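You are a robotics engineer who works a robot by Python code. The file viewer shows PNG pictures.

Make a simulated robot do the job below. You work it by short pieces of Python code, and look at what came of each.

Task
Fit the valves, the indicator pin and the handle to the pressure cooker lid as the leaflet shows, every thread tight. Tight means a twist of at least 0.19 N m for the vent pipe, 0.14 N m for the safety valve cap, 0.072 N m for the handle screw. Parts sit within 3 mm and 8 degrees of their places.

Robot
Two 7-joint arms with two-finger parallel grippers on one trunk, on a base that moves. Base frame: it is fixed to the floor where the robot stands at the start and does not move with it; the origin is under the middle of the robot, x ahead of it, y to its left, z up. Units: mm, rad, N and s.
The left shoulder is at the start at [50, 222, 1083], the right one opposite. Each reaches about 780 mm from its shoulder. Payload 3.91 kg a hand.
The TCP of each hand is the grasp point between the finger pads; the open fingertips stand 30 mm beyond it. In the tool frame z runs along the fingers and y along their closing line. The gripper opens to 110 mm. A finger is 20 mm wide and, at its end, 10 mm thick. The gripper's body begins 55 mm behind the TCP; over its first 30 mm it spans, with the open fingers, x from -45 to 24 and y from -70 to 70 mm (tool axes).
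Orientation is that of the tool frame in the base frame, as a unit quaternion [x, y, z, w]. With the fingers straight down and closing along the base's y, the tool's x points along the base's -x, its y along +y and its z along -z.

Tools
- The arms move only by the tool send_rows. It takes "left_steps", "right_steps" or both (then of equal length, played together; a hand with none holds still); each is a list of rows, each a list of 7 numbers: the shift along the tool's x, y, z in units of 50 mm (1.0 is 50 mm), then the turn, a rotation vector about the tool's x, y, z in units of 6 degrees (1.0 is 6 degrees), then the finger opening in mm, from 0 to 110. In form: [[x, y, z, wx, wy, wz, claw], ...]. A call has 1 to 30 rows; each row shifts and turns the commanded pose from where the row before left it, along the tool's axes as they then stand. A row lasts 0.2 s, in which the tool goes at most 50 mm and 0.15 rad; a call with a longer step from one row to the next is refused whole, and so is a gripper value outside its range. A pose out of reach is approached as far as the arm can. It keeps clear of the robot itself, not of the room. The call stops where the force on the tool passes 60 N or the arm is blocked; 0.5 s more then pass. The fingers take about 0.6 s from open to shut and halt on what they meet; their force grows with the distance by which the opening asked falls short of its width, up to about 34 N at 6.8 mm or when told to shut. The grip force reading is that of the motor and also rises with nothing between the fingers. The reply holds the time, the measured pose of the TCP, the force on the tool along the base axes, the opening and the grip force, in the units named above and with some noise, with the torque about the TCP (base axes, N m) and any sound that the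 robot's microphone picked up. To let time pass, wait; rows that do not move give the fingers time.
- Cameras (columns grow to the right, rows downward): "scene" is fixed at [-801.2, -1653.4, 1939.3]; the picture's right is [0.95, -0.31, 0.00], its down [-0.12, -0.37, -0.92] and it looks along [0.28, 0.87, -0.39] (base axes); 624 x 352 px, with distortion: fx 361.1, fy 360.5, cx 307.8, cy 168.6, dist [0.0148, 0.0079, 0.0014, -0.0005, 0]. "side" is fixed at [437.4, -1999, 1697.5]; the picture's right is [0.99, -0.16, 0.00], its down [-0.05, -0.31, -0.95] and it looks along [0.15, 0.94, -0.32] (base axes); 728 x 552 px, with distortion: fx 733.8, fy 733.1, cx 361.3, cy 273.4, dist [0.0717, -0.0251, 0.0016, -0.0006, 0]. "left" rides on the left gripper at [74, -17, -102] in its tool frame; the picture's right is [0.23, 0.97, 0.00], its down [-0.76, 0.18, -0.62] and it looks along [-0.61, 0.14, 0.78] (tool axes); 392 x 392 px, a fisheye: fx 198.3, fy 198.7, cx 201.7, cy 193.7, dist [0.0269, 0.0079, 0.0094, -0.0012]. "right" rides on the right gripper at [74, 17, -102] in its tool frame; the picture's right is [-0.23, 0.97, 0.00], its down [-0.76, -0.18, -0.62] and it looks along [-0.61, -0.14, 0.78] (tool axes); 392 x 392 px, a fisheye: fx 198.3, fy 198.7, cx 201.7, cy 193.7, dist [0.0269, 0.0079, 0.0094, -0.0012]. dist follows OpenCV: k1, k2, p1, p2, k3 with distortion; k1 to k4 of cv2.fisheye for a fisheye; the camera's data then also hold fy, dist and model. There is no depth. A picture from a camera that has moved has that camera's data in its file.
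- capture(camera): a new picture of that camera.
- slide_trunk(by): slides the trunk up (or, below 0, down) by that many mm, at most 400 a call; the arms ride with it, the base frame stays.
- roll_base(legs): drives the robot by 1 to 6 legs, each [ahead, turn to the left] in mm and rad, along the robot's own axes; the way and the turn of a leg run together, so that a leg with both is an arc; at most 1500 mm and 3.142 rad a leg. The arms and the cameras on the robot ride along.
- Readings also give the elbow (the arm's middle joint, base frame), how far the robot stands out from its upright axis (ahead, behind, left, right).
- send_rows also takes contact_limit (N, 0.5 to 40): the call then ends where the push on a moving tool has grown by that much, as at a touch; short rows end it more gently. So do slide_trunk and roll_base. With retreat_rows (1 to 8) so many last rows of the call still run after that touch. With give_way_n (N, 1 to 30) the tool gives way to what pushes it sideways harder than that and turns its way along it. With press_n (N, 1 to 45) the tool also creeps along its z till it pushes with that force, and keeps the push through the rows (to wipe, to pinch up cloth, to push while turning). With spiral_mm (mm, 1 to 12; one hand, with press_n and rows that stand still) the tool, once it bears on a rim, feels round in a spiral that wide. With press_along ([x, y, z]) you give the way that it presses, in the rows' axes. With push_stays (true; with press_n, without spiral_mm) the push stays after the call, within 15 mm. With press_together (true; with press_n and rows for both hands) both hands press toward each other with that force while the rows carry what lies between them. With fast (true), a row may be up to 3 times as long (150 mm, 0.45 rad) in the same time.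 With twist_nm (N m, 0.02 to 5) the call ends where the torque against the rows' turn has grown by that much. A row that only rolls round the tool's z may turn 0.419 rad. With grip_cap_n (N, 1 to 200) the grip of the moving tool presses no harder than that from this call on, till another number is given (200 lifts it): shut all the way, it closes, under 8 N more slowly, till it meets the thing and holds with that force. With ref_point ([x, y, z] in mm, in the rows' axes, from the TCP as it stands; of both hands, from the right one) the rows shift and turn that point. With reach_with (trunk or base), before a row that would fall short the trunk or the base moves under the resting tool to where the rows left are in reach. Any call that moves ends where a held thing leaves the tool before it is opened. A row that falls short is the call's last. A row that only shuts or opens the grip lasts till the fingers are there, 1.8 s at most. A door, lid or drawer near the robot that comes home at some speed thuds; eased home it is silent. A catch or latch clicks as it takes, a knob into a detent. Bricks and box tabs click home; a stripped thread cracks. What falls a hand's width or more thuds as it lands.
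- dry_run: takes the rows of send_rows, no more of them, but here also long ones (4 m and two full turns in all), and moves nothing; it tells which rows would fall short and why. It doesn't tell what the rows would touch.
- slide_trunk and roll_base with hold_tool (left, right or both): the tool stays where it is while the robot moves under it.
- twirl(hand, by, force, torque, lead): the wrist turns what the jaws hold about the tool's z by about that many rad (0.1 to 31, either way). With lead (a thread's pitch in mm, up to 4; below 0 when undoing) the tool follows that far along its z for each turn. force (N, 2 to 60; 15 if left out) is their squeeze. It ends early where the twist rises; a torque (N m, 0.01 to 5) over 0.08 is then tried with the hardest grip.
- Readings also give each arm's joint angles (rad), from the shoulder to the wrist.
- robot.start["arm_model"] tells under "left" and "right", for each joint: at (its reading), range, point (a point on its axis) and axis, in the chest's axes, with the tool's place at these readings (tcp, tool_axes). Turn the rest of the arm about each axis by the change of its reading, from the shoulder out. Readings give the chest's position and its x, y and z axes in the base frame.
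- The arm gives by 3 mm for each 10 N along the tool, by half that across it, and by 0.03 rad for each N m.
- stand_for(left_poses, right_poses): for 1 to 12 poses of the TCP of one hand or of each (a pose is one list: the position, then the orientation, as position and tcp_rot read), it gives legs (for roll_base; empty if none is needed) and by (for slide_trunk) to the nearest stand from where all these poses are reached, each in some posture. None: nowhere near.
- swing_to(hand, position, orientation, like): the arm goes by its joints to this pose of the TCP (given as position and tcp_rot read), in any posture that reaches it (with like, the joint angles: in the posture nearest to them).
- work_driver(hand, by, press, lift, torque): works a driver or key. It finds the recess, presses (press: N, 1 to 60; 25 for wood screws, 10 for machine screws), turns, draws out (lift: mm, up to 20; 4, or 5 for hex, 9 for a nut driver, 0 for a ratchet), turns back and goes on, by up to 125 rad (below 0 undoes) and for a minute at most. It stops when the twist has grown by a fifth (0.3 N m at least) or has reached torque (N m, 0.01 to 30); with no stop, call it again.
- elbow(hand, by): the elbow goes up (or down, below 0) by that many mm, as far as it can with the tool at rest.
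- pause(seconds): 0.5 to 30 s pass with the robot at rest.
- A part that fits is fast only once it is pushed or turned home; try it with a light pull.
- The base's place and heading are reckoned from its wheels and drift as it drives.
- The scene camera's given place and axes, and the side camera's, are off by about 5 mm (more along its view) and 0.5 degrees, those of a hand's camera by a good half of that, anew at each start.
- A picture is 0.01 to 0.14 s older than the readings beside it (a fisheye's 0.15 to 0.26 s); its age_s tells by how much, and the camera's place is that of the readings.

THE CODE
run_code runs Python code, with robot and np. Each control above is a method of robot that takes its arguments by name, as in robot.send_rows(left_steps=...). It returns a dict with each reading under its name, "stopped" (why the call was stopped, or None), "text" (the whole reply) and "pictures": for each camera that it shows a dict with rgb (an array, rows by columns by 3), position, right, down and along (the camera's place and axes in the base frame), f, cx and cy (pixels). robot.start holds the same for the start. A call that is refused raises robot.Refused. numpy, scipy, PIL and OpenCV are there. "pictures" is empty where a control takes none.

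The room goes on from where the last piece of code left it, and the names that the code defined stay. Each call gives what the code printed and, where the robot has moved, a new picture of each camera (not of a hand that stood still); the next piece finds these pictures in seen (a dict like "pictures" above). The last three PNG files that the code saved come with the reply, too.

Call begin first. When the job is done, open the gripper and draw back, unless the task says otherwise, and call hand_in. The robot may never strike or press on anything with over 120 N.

Request:
begin()

```text
The code runs in /workdir/runs/start0.
time: 0.0
left_position: [323.3, 240.5, 1192.8]
left_tcp_rot: [0.0, 1.0, 0.0, 0.0]
left_force: [-0.5, 0.6, 0.1]
left_moment: [0.01, -0.01, 0.01]
left_finger_gap: 110.0
left_gripper_force: 0.2
left_joint angles: [-0.168, 2.412, 0.773, 1.744, -0.642, 1.78, -2.445]
left_elbow: [105.6, 406.4, 1311.1]
right_position: [386.7, -112.3, 1158.4]
right_tcp_rot: [0.0, 1.0, 0.0, 0.0]
right_force: [0.5, 0.5, -0.2]
right_moment: [0.0, 0.01, 0.05]
right_finger_gap: 109.7
right_gripper_force: 0.0
right_joint angles: [2.084, 0.499, -1.353, 1.562, -1.08, 2.005, -1.918]
right_elbow: [284.0, -350.2, 1220.0]
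trunk travel left (down, up): [-325.0, 157.0]
robot x, y, heading: [2.4, -0.3, -0.004]
stands out: [433.0, 293.0, 485.0, 415.0]
chest position: [1.6, 0.3, 1082.8]
chest axes: [[1.0, 0.0, 0.0], [0.0, 1.0, 0.0], [0.0, 0.0, 1.0]]
at 0 s; pictures: scene, right, left, side
```

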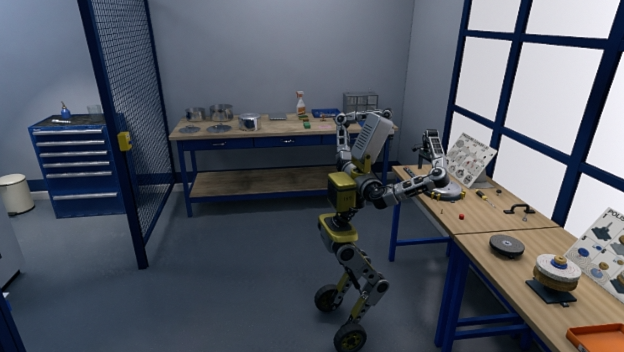

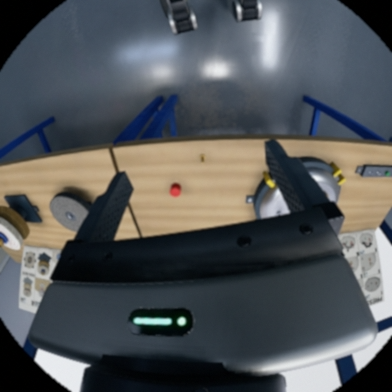

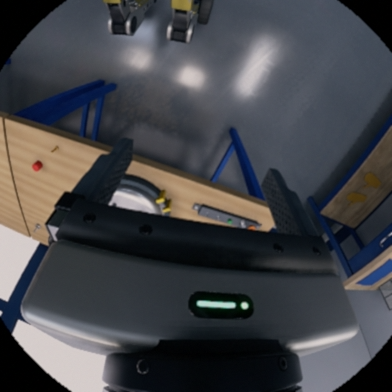

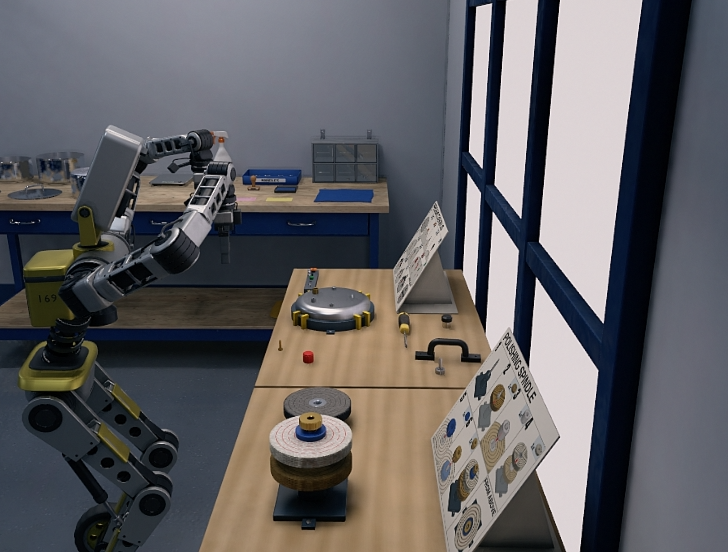

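```python
from PIL import Image
import cv2, json
print(robot.start.keys())
print(robot.start['arm_model'])
for k,v in robot.start['pictures'].items():
    print(k,{a:(b if a!='rgb' else b.shape) for a,b in v.items()})
im=Image.fromarray(robot.start['pictures']['side']['rgb'])
im.crop((250,180,520,400)).resize((1350,1100),Image.LANCZOS).save('a.png')
im=Image.fromarray(robot.start['pictures']['scene']['rgb'])
im.crop((390,110,570,250)).resize((1260,980),Image.LANCZOS).save('b.png')
```

```text
dict_keys(['stopped', 'text', 'time', 'left_position', 'left_tcp_rot', 'left_force', 'left_moment', 'left_finger_gap', 'left_gripper_force', 'left_joint angles', 'left_elbow', 'right_position', 'right_tcp_rot', 'right_force', 'right_moment', 'right_finger_gap', 'right_gripper_force', 'right_joint angles', 'right_elbow', 'trunk travel left (down, up)', 'robot x, y, heading', 'stands out', 'chest position', 'chest axes', 'pictures', 'arm_model'])
{'left': {'at': [-0.16703, 2.41187, 0.77266, 1.74446, -0.64315, 1.78006, -2.44503], 'range': [[-1.15192, 2.96706], [-0.40143, 2.56563], [-2.56563, 2.56563], [0.03491, 2.51327], [-2.86234, 2.86234], [-2.00713, 2.00713], [-3.00197, 3.00197]], 'point': [[50.0, 157.8, 0.0], [50.0, 222.2, 0.0], [61.1, 281.8, 65.6], [102.6, 410.2, 225.5], [176.8, 363.7, 260.3], [323.8, 240.8, 301.0], [323.8, 240.8, 246.0]], 'axis': [[0.0, -1.0, 0.0], [0.9861, 0.0, -0.1663], [-0.124, -0.6666, -0.735], [0.609, 0.5337, -0.5867], [-0.7503, 0.6277, -0.2077], [0.6417, 0.767, -0.0002], [0.0001, 0.0001, 1.0]], 'slides': [False, False, False, False, False, False, False], 'tcp': [323.8, 240.8, 111.0], 'tool_axes': [[-1.0, 0.0002, 0.0001], [0.0002, 1.0, -0.0001], [-0.0001, -0.0001, -1.0]]}, 'right': {'at': [2.0834, 0.49934, -1.35246, 1.56155, -1.08071, 2.00626, -1.91759], 'range':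 [[-1.15192, 2.96706], [-0.40143, 2.56563], [-2.56563, 2.56563], [0.03491, 2.51327], [-2.86234, 2.86234], [-2.00713, 2.00713], [-3.00197, 3.00197]], 'point': [[50.0, -157.8, 0.0], [50.0, -222.2, 0.0], [118.3, -265.0, 38.4], [283.7, -347.6, 136.5], [327.4, -278.8, 183.9], [387.7, -111.8, 266.6], [387.7, -111.8, 211.6]], 'axis': [[0.0, -1.0, 0.0], [0.4904, 0.0, -0.8715], [0.765, -0.4789, 0.4305], [-0.5692, -0.1901, 0.7999], [0.3083, 0.8526, 0.422], [-0.9404, 0.34, 0.0001], [0.0, 0.0002, -1.0]], 'slides': [False, False, False, False, False, False, False], 'tcp': [387.7, -111.8, 76.6], 'tool_axes': [[-1.0, 0.0001, 0.0], [0.0001, 1.0, 0.0002], [0.0, 0.0002, -1.0]]}}
scene {'position': array([ -801.2, -1653.4,  1939.3]), 'right': array([ 0.9509, -0.3095,  0.    ]), 'down': array([-0.1213, -0.3727, -0.92  ]), 'along': array([ 0.2847,  0.8748, -0.392 ]), 'f': 361.1, 'cx': 307.8, 'cy': 168.6, 'fy': 360.5, 'dist': array([ 0.0148,  0.0079,  0.0014, -0.0005,  0.    ]), 'model': 'radial', 'age_s': 0.015, 'rgb': (352, 624, 3)}
right {'position': array([ 314.3,  -93.8, 1260.4]), 'right': array([2.271e-01, 9.738e-01, 1.000e-04]), 'down': array([ 0.7609, -0.1775,  0.6241]), 'along': array([ 0.6078, -0.1417, -0.7813]), 'f': 198.3, 'cx': 201.7, 'cy': 193.7, 'fy': 198.7, 'dist': array([ 0.0269,  0.0079,  0.0094, -0.0012]), 'model': 'fisheye', 'age_s': 0.188, 'rgb': (392, 392, 3)}
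left {'position': array([ 250. ,  223.3, 1297.6]), 'right': array([-2.264e-01,  9.741e-01,  4.000e-04]), 'down': array([0.7622, 0.1769, 0.6227]), 'along': array([ 0.6064,  0.1413, -0.7825]), 'f': 198.3, 'cx': 201.7, 'cy': 193.7, 'fy': 198.7, 'dist': array([ 0.0269,  0.0079,  0.0094, -0.0012]), 'model': 'fisheye', 'age_s': 0.207, 'rgb': (392, 392, 3)}
side {'position': array([  437.4, -1999. ,  1697.5]), 'right': array([ 0.9867, -0.1627,  0.    ]), 'down': array([-0.0516, -0.3128, -0.9484]), 'along': array([ 0.1543,  0.9358, -0.317 ]), 'f': 733.8, 'cx': 361.3, 'cy': 273.4, 'fy': 733.1, 'dist': array([ 0.0717, -0.0251,  0.0016, -0.0006,  0.    ]), 'model': 'radial', 'age_s': 0.037, 'rgb': (552, 728, 3)}
at 0 s; pictures: a.png, b.png
```

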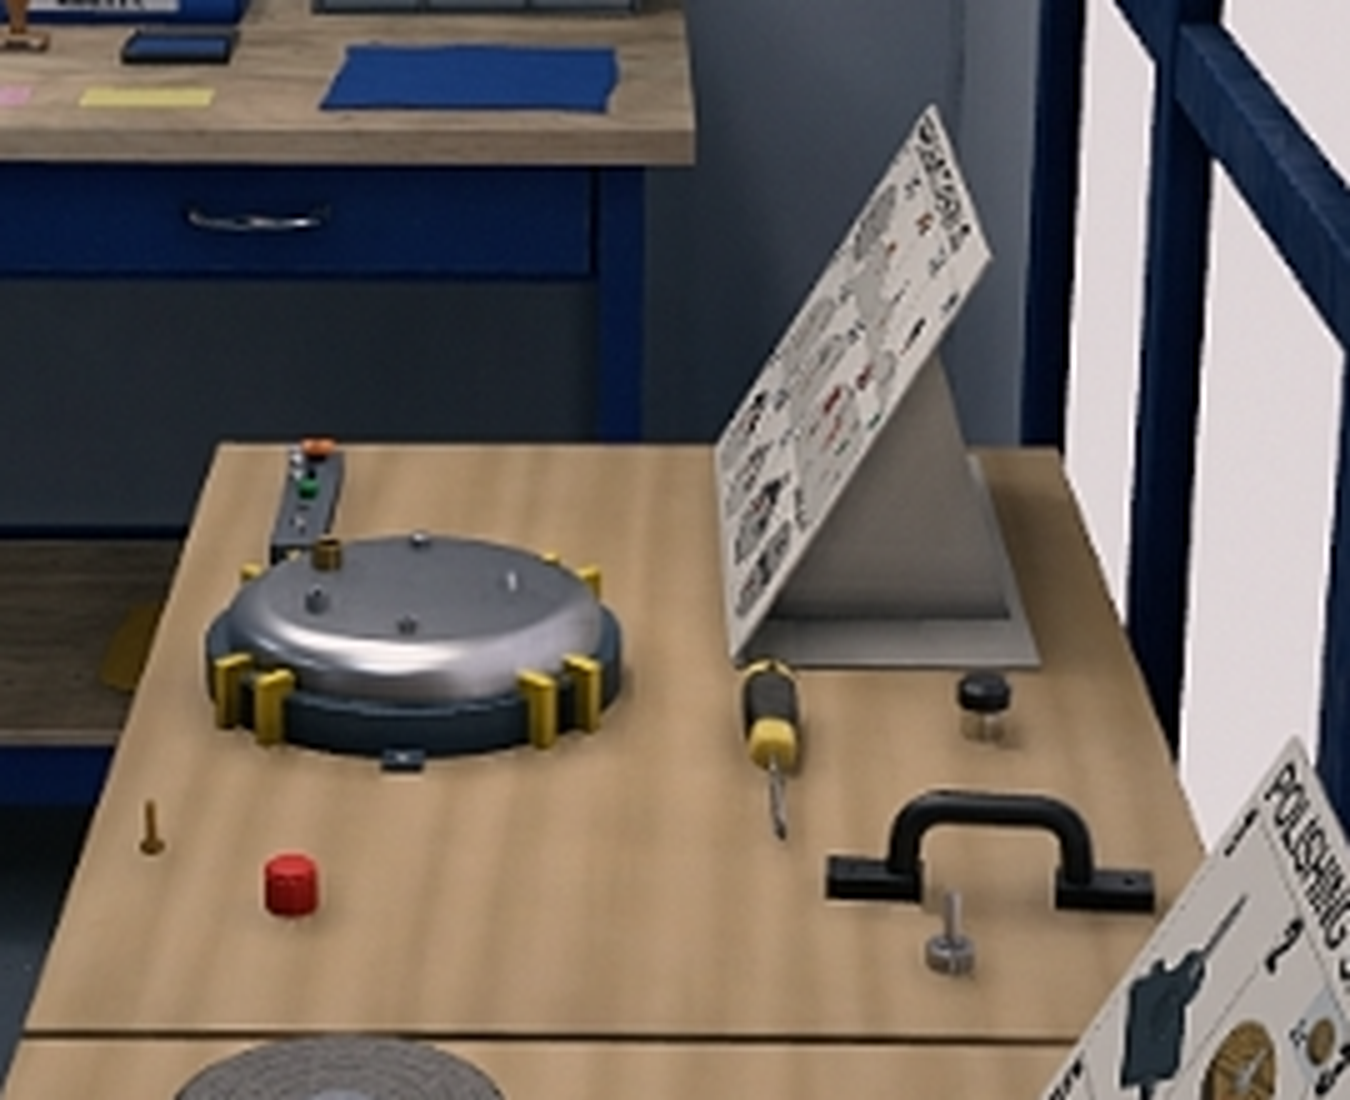

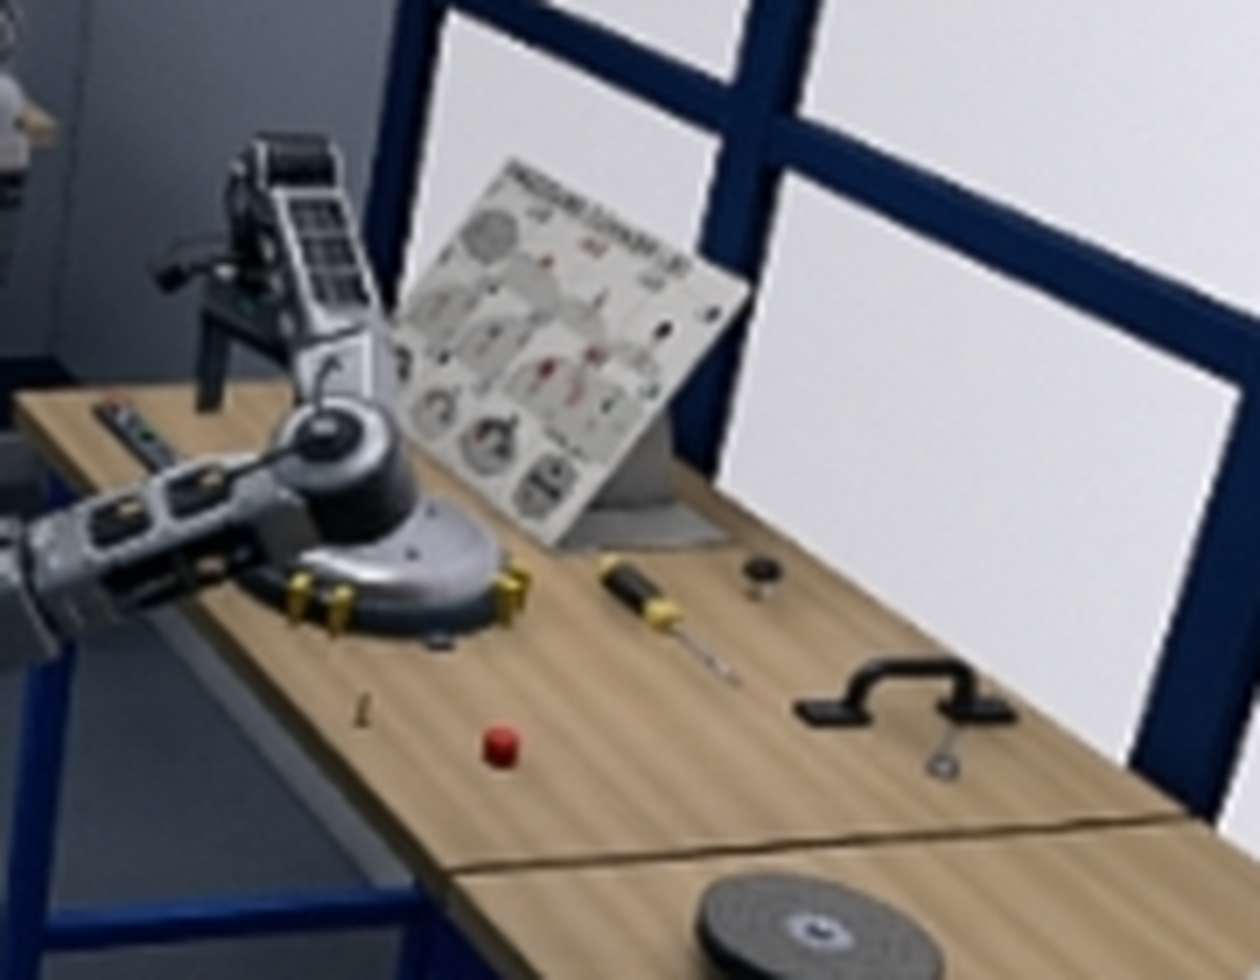

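```python
from scipy.spatial.transform import Rotation as Rot
import time
np.set_printoptions(precision=2,suppress=True,linewidth=160)
def camR(c):
    M=np.array([c['right'],c['down'],c['along']],float)
    u,s,vt=np.linalg.svd(M); return u@vt
def camK(c): return np.array([[c['f'],0,c['cx']],[0,c.get('fy',c['f']),c['cy']],[0,0,1]],float)
def ray(c,uv):
    p=np.array(uv,float).reshape(-1,1,2)
    if c['model']=='fisheye':
        x=(p[:,0,0]-c['cx'])/c['f'];y=(p[:,0,1]-c['cy'])/c['fy']
        td=np.hypot(x,y);t=td.copy();k=c['dist']
        for i in range(20):
            f=t*(1+k[0]*t**2+k[1]*t**4+k[2]*t**6+k[3]*t**8)-td
            df=1+3*k[0]*t**2+5*k[1]*t**4+7*k[2]*t**6+9*k[3]*t**8
            t=t-f/df
        s=np.sin(t)/np.maximum(td,1e-9)
        d=np.stack([x*s,y*s,np.cos(t)],1)
    else:
        q=cv2.undistortPoints(p,camK(c),np.array(c['dist'],float))[:,0]
        d=np.c_[q,np.ones(len(q))]; d/=np.linalg.norm(d,axis=1)[:,None]
    d=d@camR(c)
    return d[0] if np.ndim(uv)==1 else d
def proj(c,P):
    P=np.array(P,float);one=P.ndim==1
    q=(P.reshape(-1,3)-c['position'])@camR(c).T
    if c['model']=='fisheye':
        r=np.hypot(q[:,0],q[:,1]);t=np.arctan2(r,q[:,2]);k=c['dist']
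        td=t*(1+k[0]*t**2+k[1]*t**4+k[2]*t**6+k[3]*t**8)
        s=td/np.maximum(r,1e-9)
        uv=np.stack([q[:,0]*s*c['f']+c['cx'],q[:,1]*s*c['fy']+c['cy']],1)
    else:
        uv=cv2.projectPoints(q,np.zeros(3),np.zeros(3),camK(c),np.array(c['dist'],float))[0][:,0]
    return uv[0] if one else uv
def onz(c,uv,z):
    d=ray(c,uv);return c['position']+d*((z-c['position'][2])/d[...,2])[...,None]
def tri(obs):
    A=np.zeros((3,3));b=np.zeros(3)
    for c,uv in obs:
        d=ray(c,uv);M=np.eye(3)-np.outer(d,d);A+=M;b+=M@c['position']
    P=np.linalg.solve(A,b)
    return P,[np.round(proj(c,P)-np.array(uv),1) for c,uv in obs]
S0=robot.start['pictures']
sd=lambda x,y:(250+x/5-0.5,180+y/5-0.5)
sc=lambda x,y:(390+x/7-0.5,110+y/7-0.5)
for n,a,b,r in [('red',sd(291,885),sc(500,746),(175.5,189.5)),('brass base',sd(152,846),sc(362,722),(202.5,160)),('knob',sd(984,690),sc(761,570),None),('vent',sd(950,955),sc(942,766),None),
  ('leaf TL',sd(931,103),sc(510,157),None),('leaf TR',sd(993,257),sc(752,290),None),('leaf BR',sd(733,660),sc(553,547),None),('tablecorner',sd(220,443),sc(14,392),None),('seam',sd(22,1032),sc(443,875),(111,146)),('handle',sd(990,803),sc(915,668),None),('tip',sd(783,838),sc(738,684),None)]:
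    o=[(S0['side'],a),(S0['scene'],b)]
    if r:o.append((S0['right'],r))
    print(n,tri(o))
```

```text
red (array([ 585.48, -221.25,  876.37]), [array([-0.4, -1.9]), array([0.4, 1. ]), array([ 0.6, -0.2])])
brass base (array([ 519.41, -138.87,  867.52]), [array([ 0.5, -2. ]), array([0.9, 0.6]), array([ 0.4, -2.7])])
knob (array([1016.89,  -39.74,  885.7 ]), [array([ 0.3, -1.3]), array([-0.1,  0.6])])
vent (array([ 916.04, -338.35,  865.34]), [array([ 0.4, -1.9]), array([-0.1,  0.8])])
leaf TL (array([1112.06,  470.76, 1123.65]), [array([ 0.2, -1. ]), array([-0.1,  0.5])])
leaf TR (array([1041.4 ,   59.98, 1123.75]), [array([ 0.2, -1.1]), array([-0.1,  0.5])])
leaf BR (array([891.2 ,  81.08, 868.7 ]), [array([ 0.4, -2.1]), array([-0.1,  1. ])])
tablecorner (array([612.35, 599.58, 858.98]), [array([ 0.4, -1.8]), array([-0.1,  0.9])])
seam (array([ 440.32, -338.73,  859.14]), [array([-0.8, -1. ]), array([0.4, 0.5]), array([ 0.7, -0. ])])
handle (array([ 956.92, -260.94,  911.05]), [array([ 0.2, -0.8]), array([-0.1,  0.4])])
tip (array([ 864.31, -178.58,  864.08]), [array([ 0.4, -1.9]), array([-0.1,  0.9])])
at 0 s; pictures: none, as the robot has not moved
```

```python
ST={'r':robot.start}
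LOG=[]
def upd(r):
    ST['r']=r; return r
def pose(h,r=None):
    r=r or ST['r']
    return np.array(r[h+'_position'],float),Rot.from_quat(r[h+'_tcp_rot'])
def brief(r,h):
    print('t',r['time'],h,'p',r[h+'_position'],'q',r[h+'_tcp_rot'],'F',r[h+'_force'],'M',r[h+'_moment'],'gap',r[h+'_finger_gap'],'gf',r[h+'_gripper_force'],'stop',r['stopped'])
r=upd(robot.roll_base(legs=[[0,-0.18],[200,0]]))
print(r['text'])
```

```text
time: 2.5
left_position: [553.5, 143.1, 1194.0]
left_tcp_rot: [0.09, 0.996, -0.001, 0.0]
left_force: [-0.9, -0.1, -0.4]
left_moment: [-0.01, 0.02, 0.02]
left_finger_gap: 110.0
left_gripper_force: 0.0
left_joint angles: [-0.168, 2.414, 0.773, 1.745, -0.642, 1.78, -2.443]
left_elbow: [363.2, 351.1, 1307.8]
right_position: [554.7, -213.3, 1160.1]
right_tcp_rot: [0.09, 0.996, 0.0, 0.0]
right_force: [-0.4, 0.2, -0.3]
right_moment: [0.02, 0.01, 0.0]
right_finger_gap: 109.7
right_gripper_force: 0.0
right_joint angles: [2.082, 0.499, -1.353, 1.562, -1.082, 2.007, -1.918]
right_elbow: [408.5, -428.2, 1220.7]
trunk travel left (down, up): [-325.0, 157.0]
robot x, y, heading: [196.1, -35.6, -0.185]
stands out: [433.0, 293.0, 485.0, 415.0]
chest position: [192.3, -33.8, 1083.2]
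chest axes: [[0.9838, -0.1793, -0.0004], [0.1793, 0.9838, 0.0], [0.0004, -0.0001, 1.0]]
at 3 s; pictures: scene, right, left, side
```

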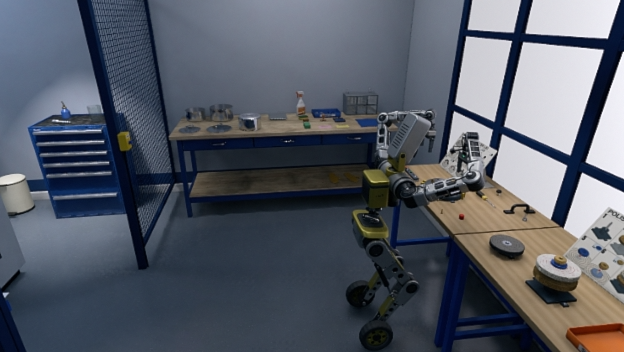

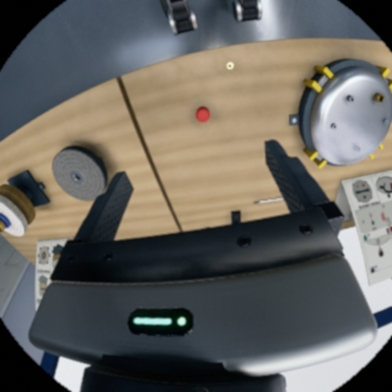

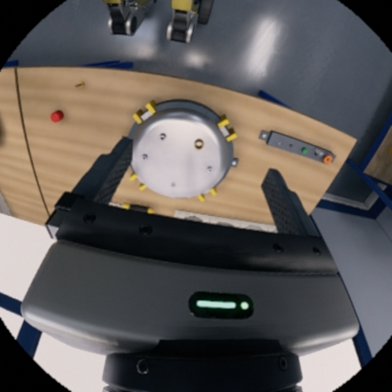

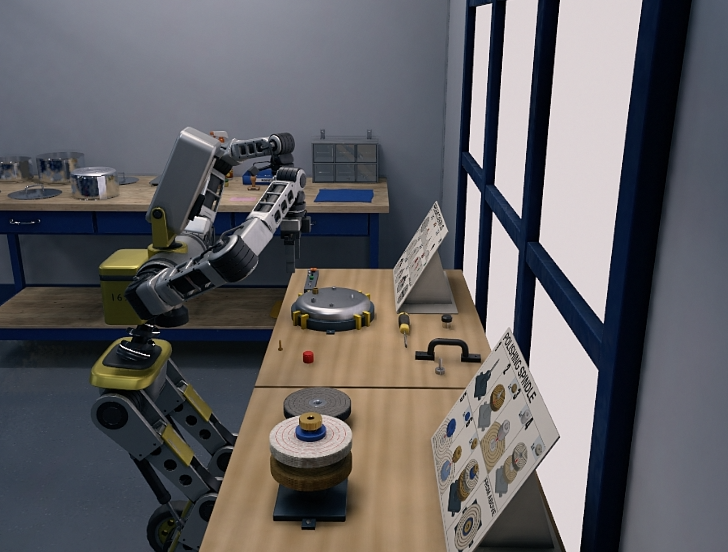

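```python
YAW=-0.18
N=np.array([np.cos(YAW),np.sin(YAW),0]);U=np.array([-np.sin(YAW),np.cos(YAW),0]);Z=np.array([0,0,1.])
RDOWN=Rot.from_quat([0,1,0,0])
def ori(yaw=0,pitch=0,roll=0):
    # yaw about base z (deg, relative to table), pitch>0 fingers point forward, roll about tool z
    return Rot.from_euler('z',YAW+np.radians(yaw))*Rot.from_euler('y',-np.radians(pitch))*RDOWN*Rot.from_euler('z',np.radians(roll))
CLAW={'left':110,'right':110}
def mkrows(p0,R0,p1,R1,claw,step=40,astep=0.12,n=None):
    d=np.array(p1,float)-p0;rv=(R0.inv()*R1).as_rotvec()
    if n is None: n=max(1,int(np.ceil(max(np.linalg.norm(d)/step,np.linalg.norm(rv)/astep))))
    rows=[];R=R0
    for i in range(n):
        s=R.inv().apply(d/n)/50
        rows.append([*map(float,s),*map(float,np.degrees(rv/n)/6),float(claw)])
        R=R*Rot.from_rotvec(rv/n)
    return rows
def dry(h,p,R):
    p0,R0=pose(h)
    rows=mkrows(p0,R0,p,R,CLAW[h],step=45,astep=0.14)
    r=robot.dry_run(**{h+'_steps':rows[:30]});print(r['text'])
def move(h,p=None,R=None,claw=None,step=40,astep=0.12,v=True,**kw):
    p0,R0=pose(h)
    if p is None:p=p0
    if R is None:R=R0
    if claw is not None:CLAW[h]=claw
    rows=mkrows(p0,R0,p,R,CLAW[h],step,astep)
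    while rows:
        r=upd(robot.send_rows(**{h+'_steps':rows[:30]},**kw));rows=rows[30:]
        if r['stopped']:break
    p1,R1=pose(h)
    if v: print(h,'t',r['time'],'p',p1,'err',p1-p,'aerr %.1f'%np.degrees((R1.inv()*R).magnitude()),'F',r[h+'_force'],'M',r[h+'_moment'],'gap',r[h+'_finger_gap'],'gf',r[h+'_gripper_force'],'stop',r['stopped'])
    return r
def cap(n):
    r=robot.capture(camera=n); return r['pictures'][n]
def planeview(c,O,ex,ey,w,h,s):
    # image of plane: O centre, ex to right, ey down, w,h in mm, s px per mm
    xs=(np.arange(int(w*s))+.5)/s-w/2;ys=(np.arange(int(h*s))+.5)/s-h/2
    X,Y=np.meshgrid(xs,ys)
    P=O+X[...,None]*ex+Y[...,None]*ey
    uv=proj(c,P.reshape(-1,3)).reshape(*X.shape,2).astype(np.float32)
    return cv2.remap(c['rgb'],uv[...,0],uv[...,1],cv2.INTER_CUBIC)
def save(a,n): Image.fromarray(a).save(n)
TL=np.array([1112,471,1124.]);TR=np.array([1041,60,1124.]);BR=np.array([891,81,869.])
LEX=(TR-TL)/np.linalg.norm(TR-TL);LEY=(BR-TR);LEY-=LEX*(LEY@LEX);LEY/=np.linalg.norm(LEY);LN=np.cross(LEY,LEX);LC=(TL+BR)/2
print(LEX,LEY,LN,LC)
CAMOFF={'left':np.array([74,-17,-102.]),'right':np.array([74,17,-102.])}
R=ori(0,40)
p=LC+LN*260-R.apply(CAMOFF['left'])
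print(p)
dry('left',p,R)
```

```text
[-0.17 -0.99  0.  ] [-0.5   0.09 -0.86] [-0.85  0.15  0.51] [1001.5  276.   996.5]
[ 904.51  308.9  1098.66]
left hand would fall short: row 9 (row 9: joint 1, 7 at its end (1 is at the shoulder); short by 47.0 mm and 0.07 rad; another posture of the arm reaches the last pose; with reach_with the robot looks for a place from which the rows are in reach)
at 3 s; pictures: scene, side
```

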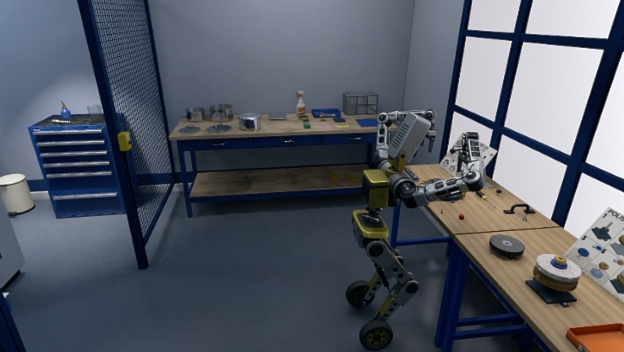

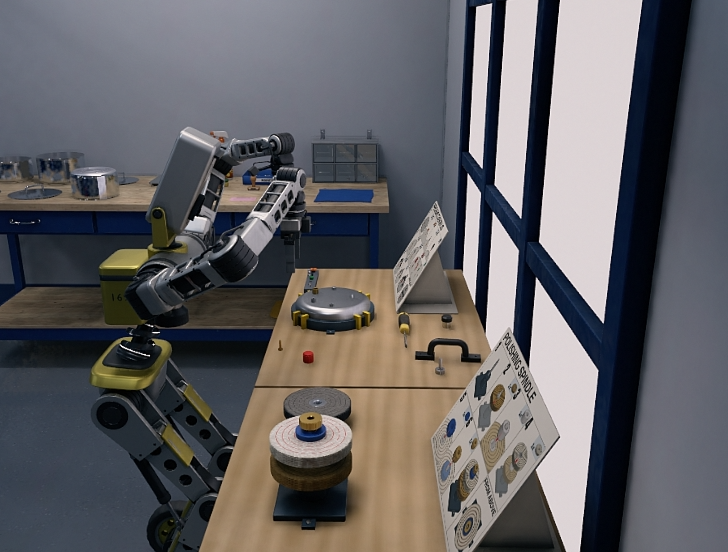

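```python
from scipy.optimize import least_squares
AM=robot.start['arm_model']
def fk_chest(h,q):
    m=AM[h];T=np.eye(4);pts=[]
    for i in range(7):
        a=np.array(m['axis'][i]);a=a/np.linalg.norm(a);pt=np.array(m['point'][i])
        pts.append(T[:3,:3]@pt+T[:3,3])
        Rm=Rot.from_rotvec(a*(q[i]-m['at'][i])).as_matrix()
        Ti=np.eye(4);Ti[:3,:3]=Rm;Ti[:3,3]=pt-Rm@pt
        T=T@Ti
    return T[:3,:3]@np.array(m['tcp'])+T[:3,3],T[:3,:3]@np.array(m['tool_axes']).T,np.array(pts)
def chest(r=None):
    r=r or ST['r'];return np.array(r['chest position'],float),np.array(r['chest axes'],float).T
def fk(h,q,ch=None):
    c,A=ch or chest();p,R,pts=fk_chest(h,q);return c+A@p,Rot.from_matrix(A@R),c+pts@A.T
def ik(h,p,R,q0,ch=None,w=0.02):
    rg=np.array(AM[h]['range']);mid=rg.mean(1);half=(rg[:,1]-rg[:,0])/2
    def f(q):
        pp,RR,_=fk(h,q,ch)
        return np.r_[(pp-p)/10,(RR.inv()*R).as_rotvec()*20,w*10*((q-mid)/half)**3]
    s=least_squares(f,np.clip(q0,rg[:,0]+.02,rg[:,1]-.02),bounds=(rg[:,0]+.01,rg[:,1]-.01),max_nfev=60)
    pp,RR,pts=fk(h,s.x,ch)
    return s.x,np.linalg.norm(pp-p),np.degrees((RR.inv()*R).magnitude()),np.min(np.minimum(s.x-rg[:,0],rg[:,1]-s.x)),pts[3]
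def iks(h,p,R,n=8,ch=None):
    rg=np.array(AM[h]['range']);rs=np.random.RandomState(0);out=[]
    for i in range(n):
        q,e,a,m,el=ik(h,p,R,rs.uniform(rg[:,0],rg[:,1])*0.7+0.3*rg.mean(1),ch)
        if e<3 and a<2 and not any(np.abs(q-o[0]).max()<.2 for o in out):out.append((q,m,el))
    return sorted(out,key=lambda o:-o[1])
for h in ['left','right']:
    print(fk(h,ST['r'][h+'_joint angles'])[0],pose(h)[0])
    print(fk_chest(h,np.zeros(7)))
t=time.time()
for o in iks('left',p,R):print(o)
print(onz(seen['left'] if 'left' in seen else ST['r']['pictures']['left'],(181,155),905))
for roll in [0,90,-90,180]:
  print('right over lid',roll)
  for o in iks('right',np.array([680,60,950.]),ori(0,0,roll)):print(o)
  print('left over lid',roll)
  for o in iks('left',np.array([680,100,950.]),ori(0,0,roll)):print(o)
print(time.time()-t)
```

```text
[ 553.85  144.46 1193.79] [ 553.5  143.1 1194. ]
(array([  50.03,  222.18, -775.56]), array([[-1., -0., -0.],
       [-0.,  1., -0.],
       [ 0., -0., -1.]]), array([[  50.  ,  157.8 ,    0.  ],
       [  50.  ,  222.2 ,    0.  ],
       [  50.03,  222.13,  -89.32],
       [  70.06,  222.17, -297.59],
       [  50.07,  222.23, -389.67],
       [  50.04,  222.18, -585.56],
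       [  50.03,  222.17, -640.56]]))
[ 553.88 -213.46 1158.97] [ 554.7 -213.3 1160.1]
(array([  49.92, -222.43, -775.61]), array([[-1., -0., -0.],
       [-0.,  1., -0.],
       [ 0., -0., -1.]]), array([[  50.  , -157.8 ,    0.  ],
       [  50.  , -222.2 ,    0.  ],
       [  49.97, -222.25,  -89.28],
       [  70.01, -222.31, -297.61],
       [  49.97, -222.28, -389.74],
       [  49.92, -222.39, -585.61],
       [  49.93, -222.39, -640.61]]))
(array([ 1.69,  0.84, -1.07,  0.85,  1.26, -1.35, -0.05]), np.float64(0.6531006384464397), array([ 525.45,  343.8 , 1117.19]))
(array([ 1.77,  0.06,  1.27,  0.85, -0.99, -1.47, -0.86]), np.float64(0.4622857508323173), array([ 572.18,  160.59, 1147.47]))
(array([1.97, 0.05, 1.73, 0.85, 1.7 , 1.27, 2.21]), np.float64(0.44784957079092547), array([ 556.82,  159.69, 1196.35]))
(array([ 1.5 ,  0.7 , -0.51,  0.85, -2.3 ,  1.52,  2.99]), np.float64(0.010000000000000231), array([ 544.68,  315.88, 1084.05]))
[681.39 104.52 905.  ]
right over lid 0
left over lid 0
(array([ 1.86,  0.83, -1.77,  1.73, -1.38,  1.56, -2.26]), np.float64(0.4506082604514261), array([ 522.45,  341.88, 1140.23]))
(array([ 1.84,  0.83, -1.74,  1.73,  1.75, -1.57,  0.88]), np.float64(0.4361754302726222), array([ 523.09,  342.26, 1136.32]))
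(array([-0.92,  2.44,  0.87,  1.73, -1.12,  1.28, -2.35]), np.float64(0.12849681270162527), array([ 507.31,  318.76, 1215.34]))
right over lid 90
left over lid 90
(array([ 1.91,  0.82, -1.84,  1.73, -1.35,  1.52,  2.45]), np.float64(0.48608420778840555), array([ 520.83,  340.64, 1149.86]))
(array([ 1.84,  0.83, -1.74,  1.73,  1.75, -1.57, -0.69]), np.float64(0.43599733208475455), array([ 523.08,  342.28, 1136.27]))
right over lid -90
left over lid -90
(array([ 1.88,  0.83, -1.79,  1.73, -1.37,  1.54, -0.69]), np.float64(0.4637919370841994), array([ 521.87,  341.45, 1143.81]))
(array([ 1.87,  0.83, -1.78,  1.73,  1.77, -1.55,  2.45]), np.float64(0.45909015031005507), array([ 522.09,  341.6 , 1142.54]))
(array([-0.91,  2.45,  0.84,  1.73, -1.1 ,  1.26, -0.79]), np.float64(0.11679291280381454), array([ 506.27,  316.39, 1219.58]))
right over lid 180
left over lid 180
(array([ 1.88,  0.83, -1.79,  1.73, -1.37,  1.54,  0.88]), np.float64(0.46389734704232755), array([ 521.86,  341.47, 1143.83]))
(array([ 1.82,  0.84, -1.72,  1.73,  1.74, -1.58, -2.26]), np.float64(0.4246745411039794), array([ 523.58,  342.51, 1133.19]))
(array([-0.91,  2.45,  0.84,  1.73, -1.1 ,  1.26,  0.78]), np.float64(0.11673000472842032), array([ 506.25,  316.39, 1219.62]))
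11.047918558120728
at 3 s; pictures: none, as the robot has not moved
```

```python
def swing(h,p,R,like=None):
    kw={} if like is None else {'like':[float(x) for x in like]}
    r=upd(robot.swing_to(hand=h,position=[float(x) for x in p],orientation=[float(x) for x in R.as_quat()],**kw))
    brief(r,h);print(r[h+'_joint angles']);return r
pm=np.array([700,250,1150.]);Rm=ori(0,40)
q=ik('left',pm,Rm,np.array([1.69,0.84,-1.07,0.85,1.26,-1.35,-0.05]));print(q)
try:
    swing('left',pm,Rm,q[0])
    dry('left',p,R)
except robot.Refused as e: print(e)
```

```text
(array([ 2.02,  1.31, -1.33,  1.88,  1.51, -1.59,  0.56]), np.float64(0.005663511960394638), np.float64(0.0028493969759164307), np.float64(0.41887595903316943), array([ 414.07,  439.06, 1128.52]))
t 8.8 left p [700.5, 249.7, 1149.6] q [0.083, 0.936, -0.031, 0.341] F [-0.3, 0.5, -0.8] M [-0.02, -0.01, 0.04] gap 110.0 gf 0.1 stop None
[1.93, 1.304, -1.222, 1.873, 1.494, -1.618, 0.553]
every row is in reach
at 9 s; pictures: scene, left, side
```

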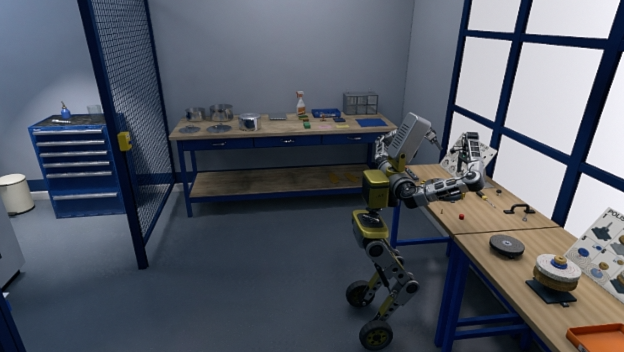

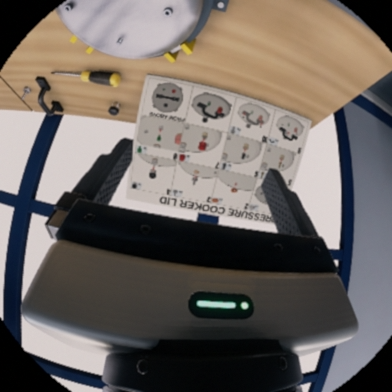

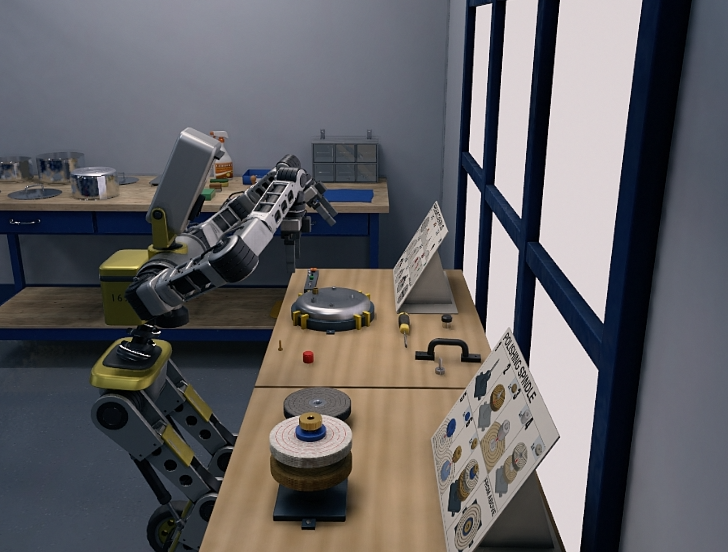

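```python
R=ori(0,45)
p=LC+LN*240-R.apply(CAMOFF['left'])
print(p,((p+R.apply([0,0,30]))-LC)@LN)
move('left',p,R)
def capn(n,k=4):
    cs=[cap(n) for i in range(k)]
    c=dict(cs[-1]);c['rgb']=np.mean([x['rgb'] for x in cs],0).round().astype(np.uint8)
    for key in ['position','right','down','along']: c[key]=np.mean([x[key] for x in cs],0)
    return c
robot.pause(seconds=0.5)
c=capn('left')
save(planeview(c,LC,LEX,LEY,460,330,3),'a.png')
```

```text
[ 923.62  305.58 1099.22] 93.68379063676855
left t 10.5 p [ 922.7  306.2 1099.6] err [-0.92  0.62  0.38] aerr 0.5 F [-0.1, -0.6, 0.0] M [-0.03, 0.03, -0.03] gap 110.0 gf 0.1 stop None
at 11 s; pictures: scene, left, side, a.png
```

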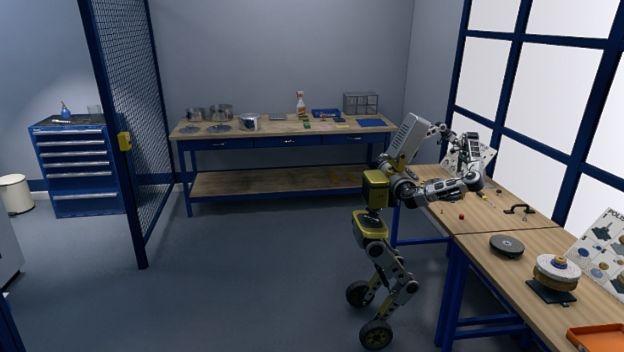

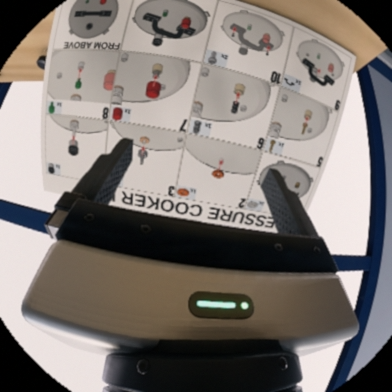

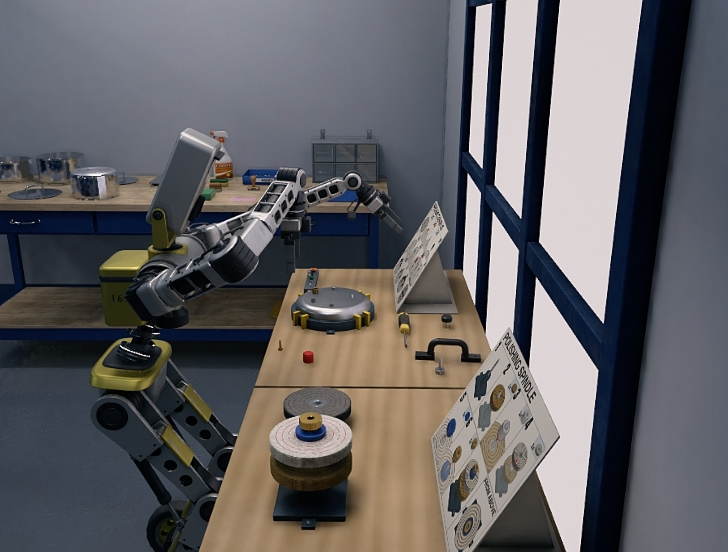

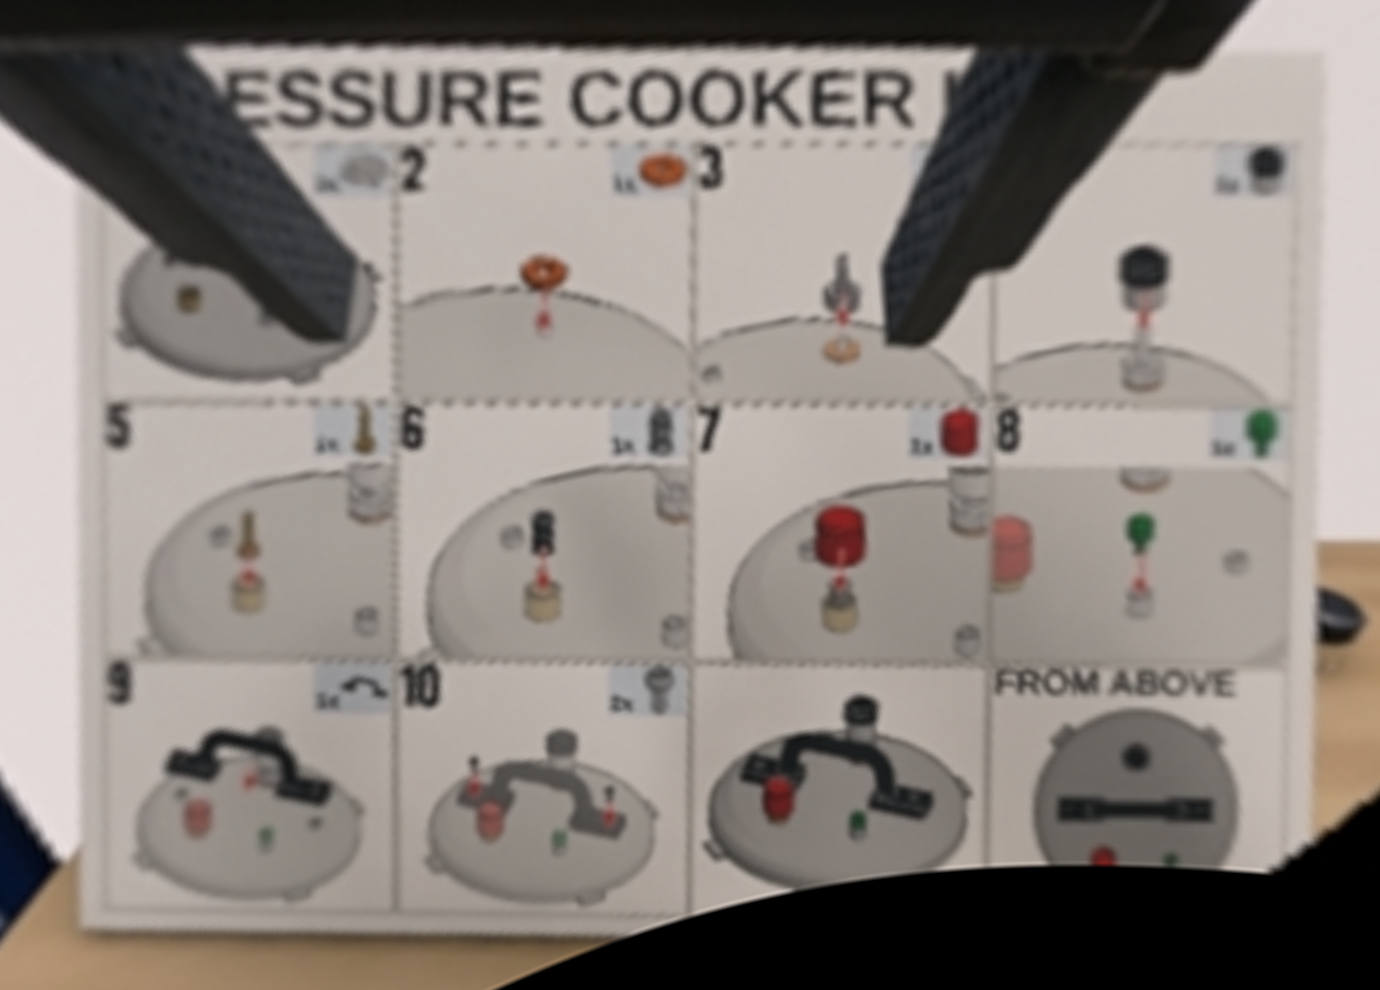

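```python
for nm,(dx,dy,pit) in {'a':(-90,-45,50),'b':(70,-40,50),'c':(70,55,30)}.items():
    R=ori(0,pit);O=LC+LEX*dx+LEY*dy
    p=O+LN*200-R.apply(CAMOFF['left'])
    print(p,((p+R.apply([0,0,30]))-LC)@LN)
    move('left',p,R)
    upd(robot.pause(seconds=0.5))
    c=capn('left')
    save(planeview(c,O,LEX,LEY,280,200,5),nm+'.png')
```

```text
[ 996.71  384.27 1128.42] 57.64744169636546
left t 12.0 p [ 951.5  338.4 1110.9] err [-45.21 -45.87 -17.52] aerr 3.0 F [-0.2, -0.3, 0.5] M [0.01, 0.03, -0.02] gap 110.0 gf 0.0 stop None
[ 966.95  227.04 1124.12] 57.64744169636557
left t 13.9 p [ 968.1  224.3 1123.2] err [ 1.15 -2.74 -0.92] aerr 0.3 F [-0.9, 0.4, 0.5] M [0.03, 0.03, 0.01] gap 110.0 gf 0.1 stop None
[908.72 237.2  999.97] 48.54636061047475
left t 15.6 p [ 909.9  238.7 1000.2] err [1.18 1.5  0.23] aerr 0.5 F [0.3, 0.1, 1.3] M [0.01, -0.01, -0.01] gap 110.0 gf 0.1 stop None
at 16 s; pictures: scene, left, side, a.png, b.png, c.png
```

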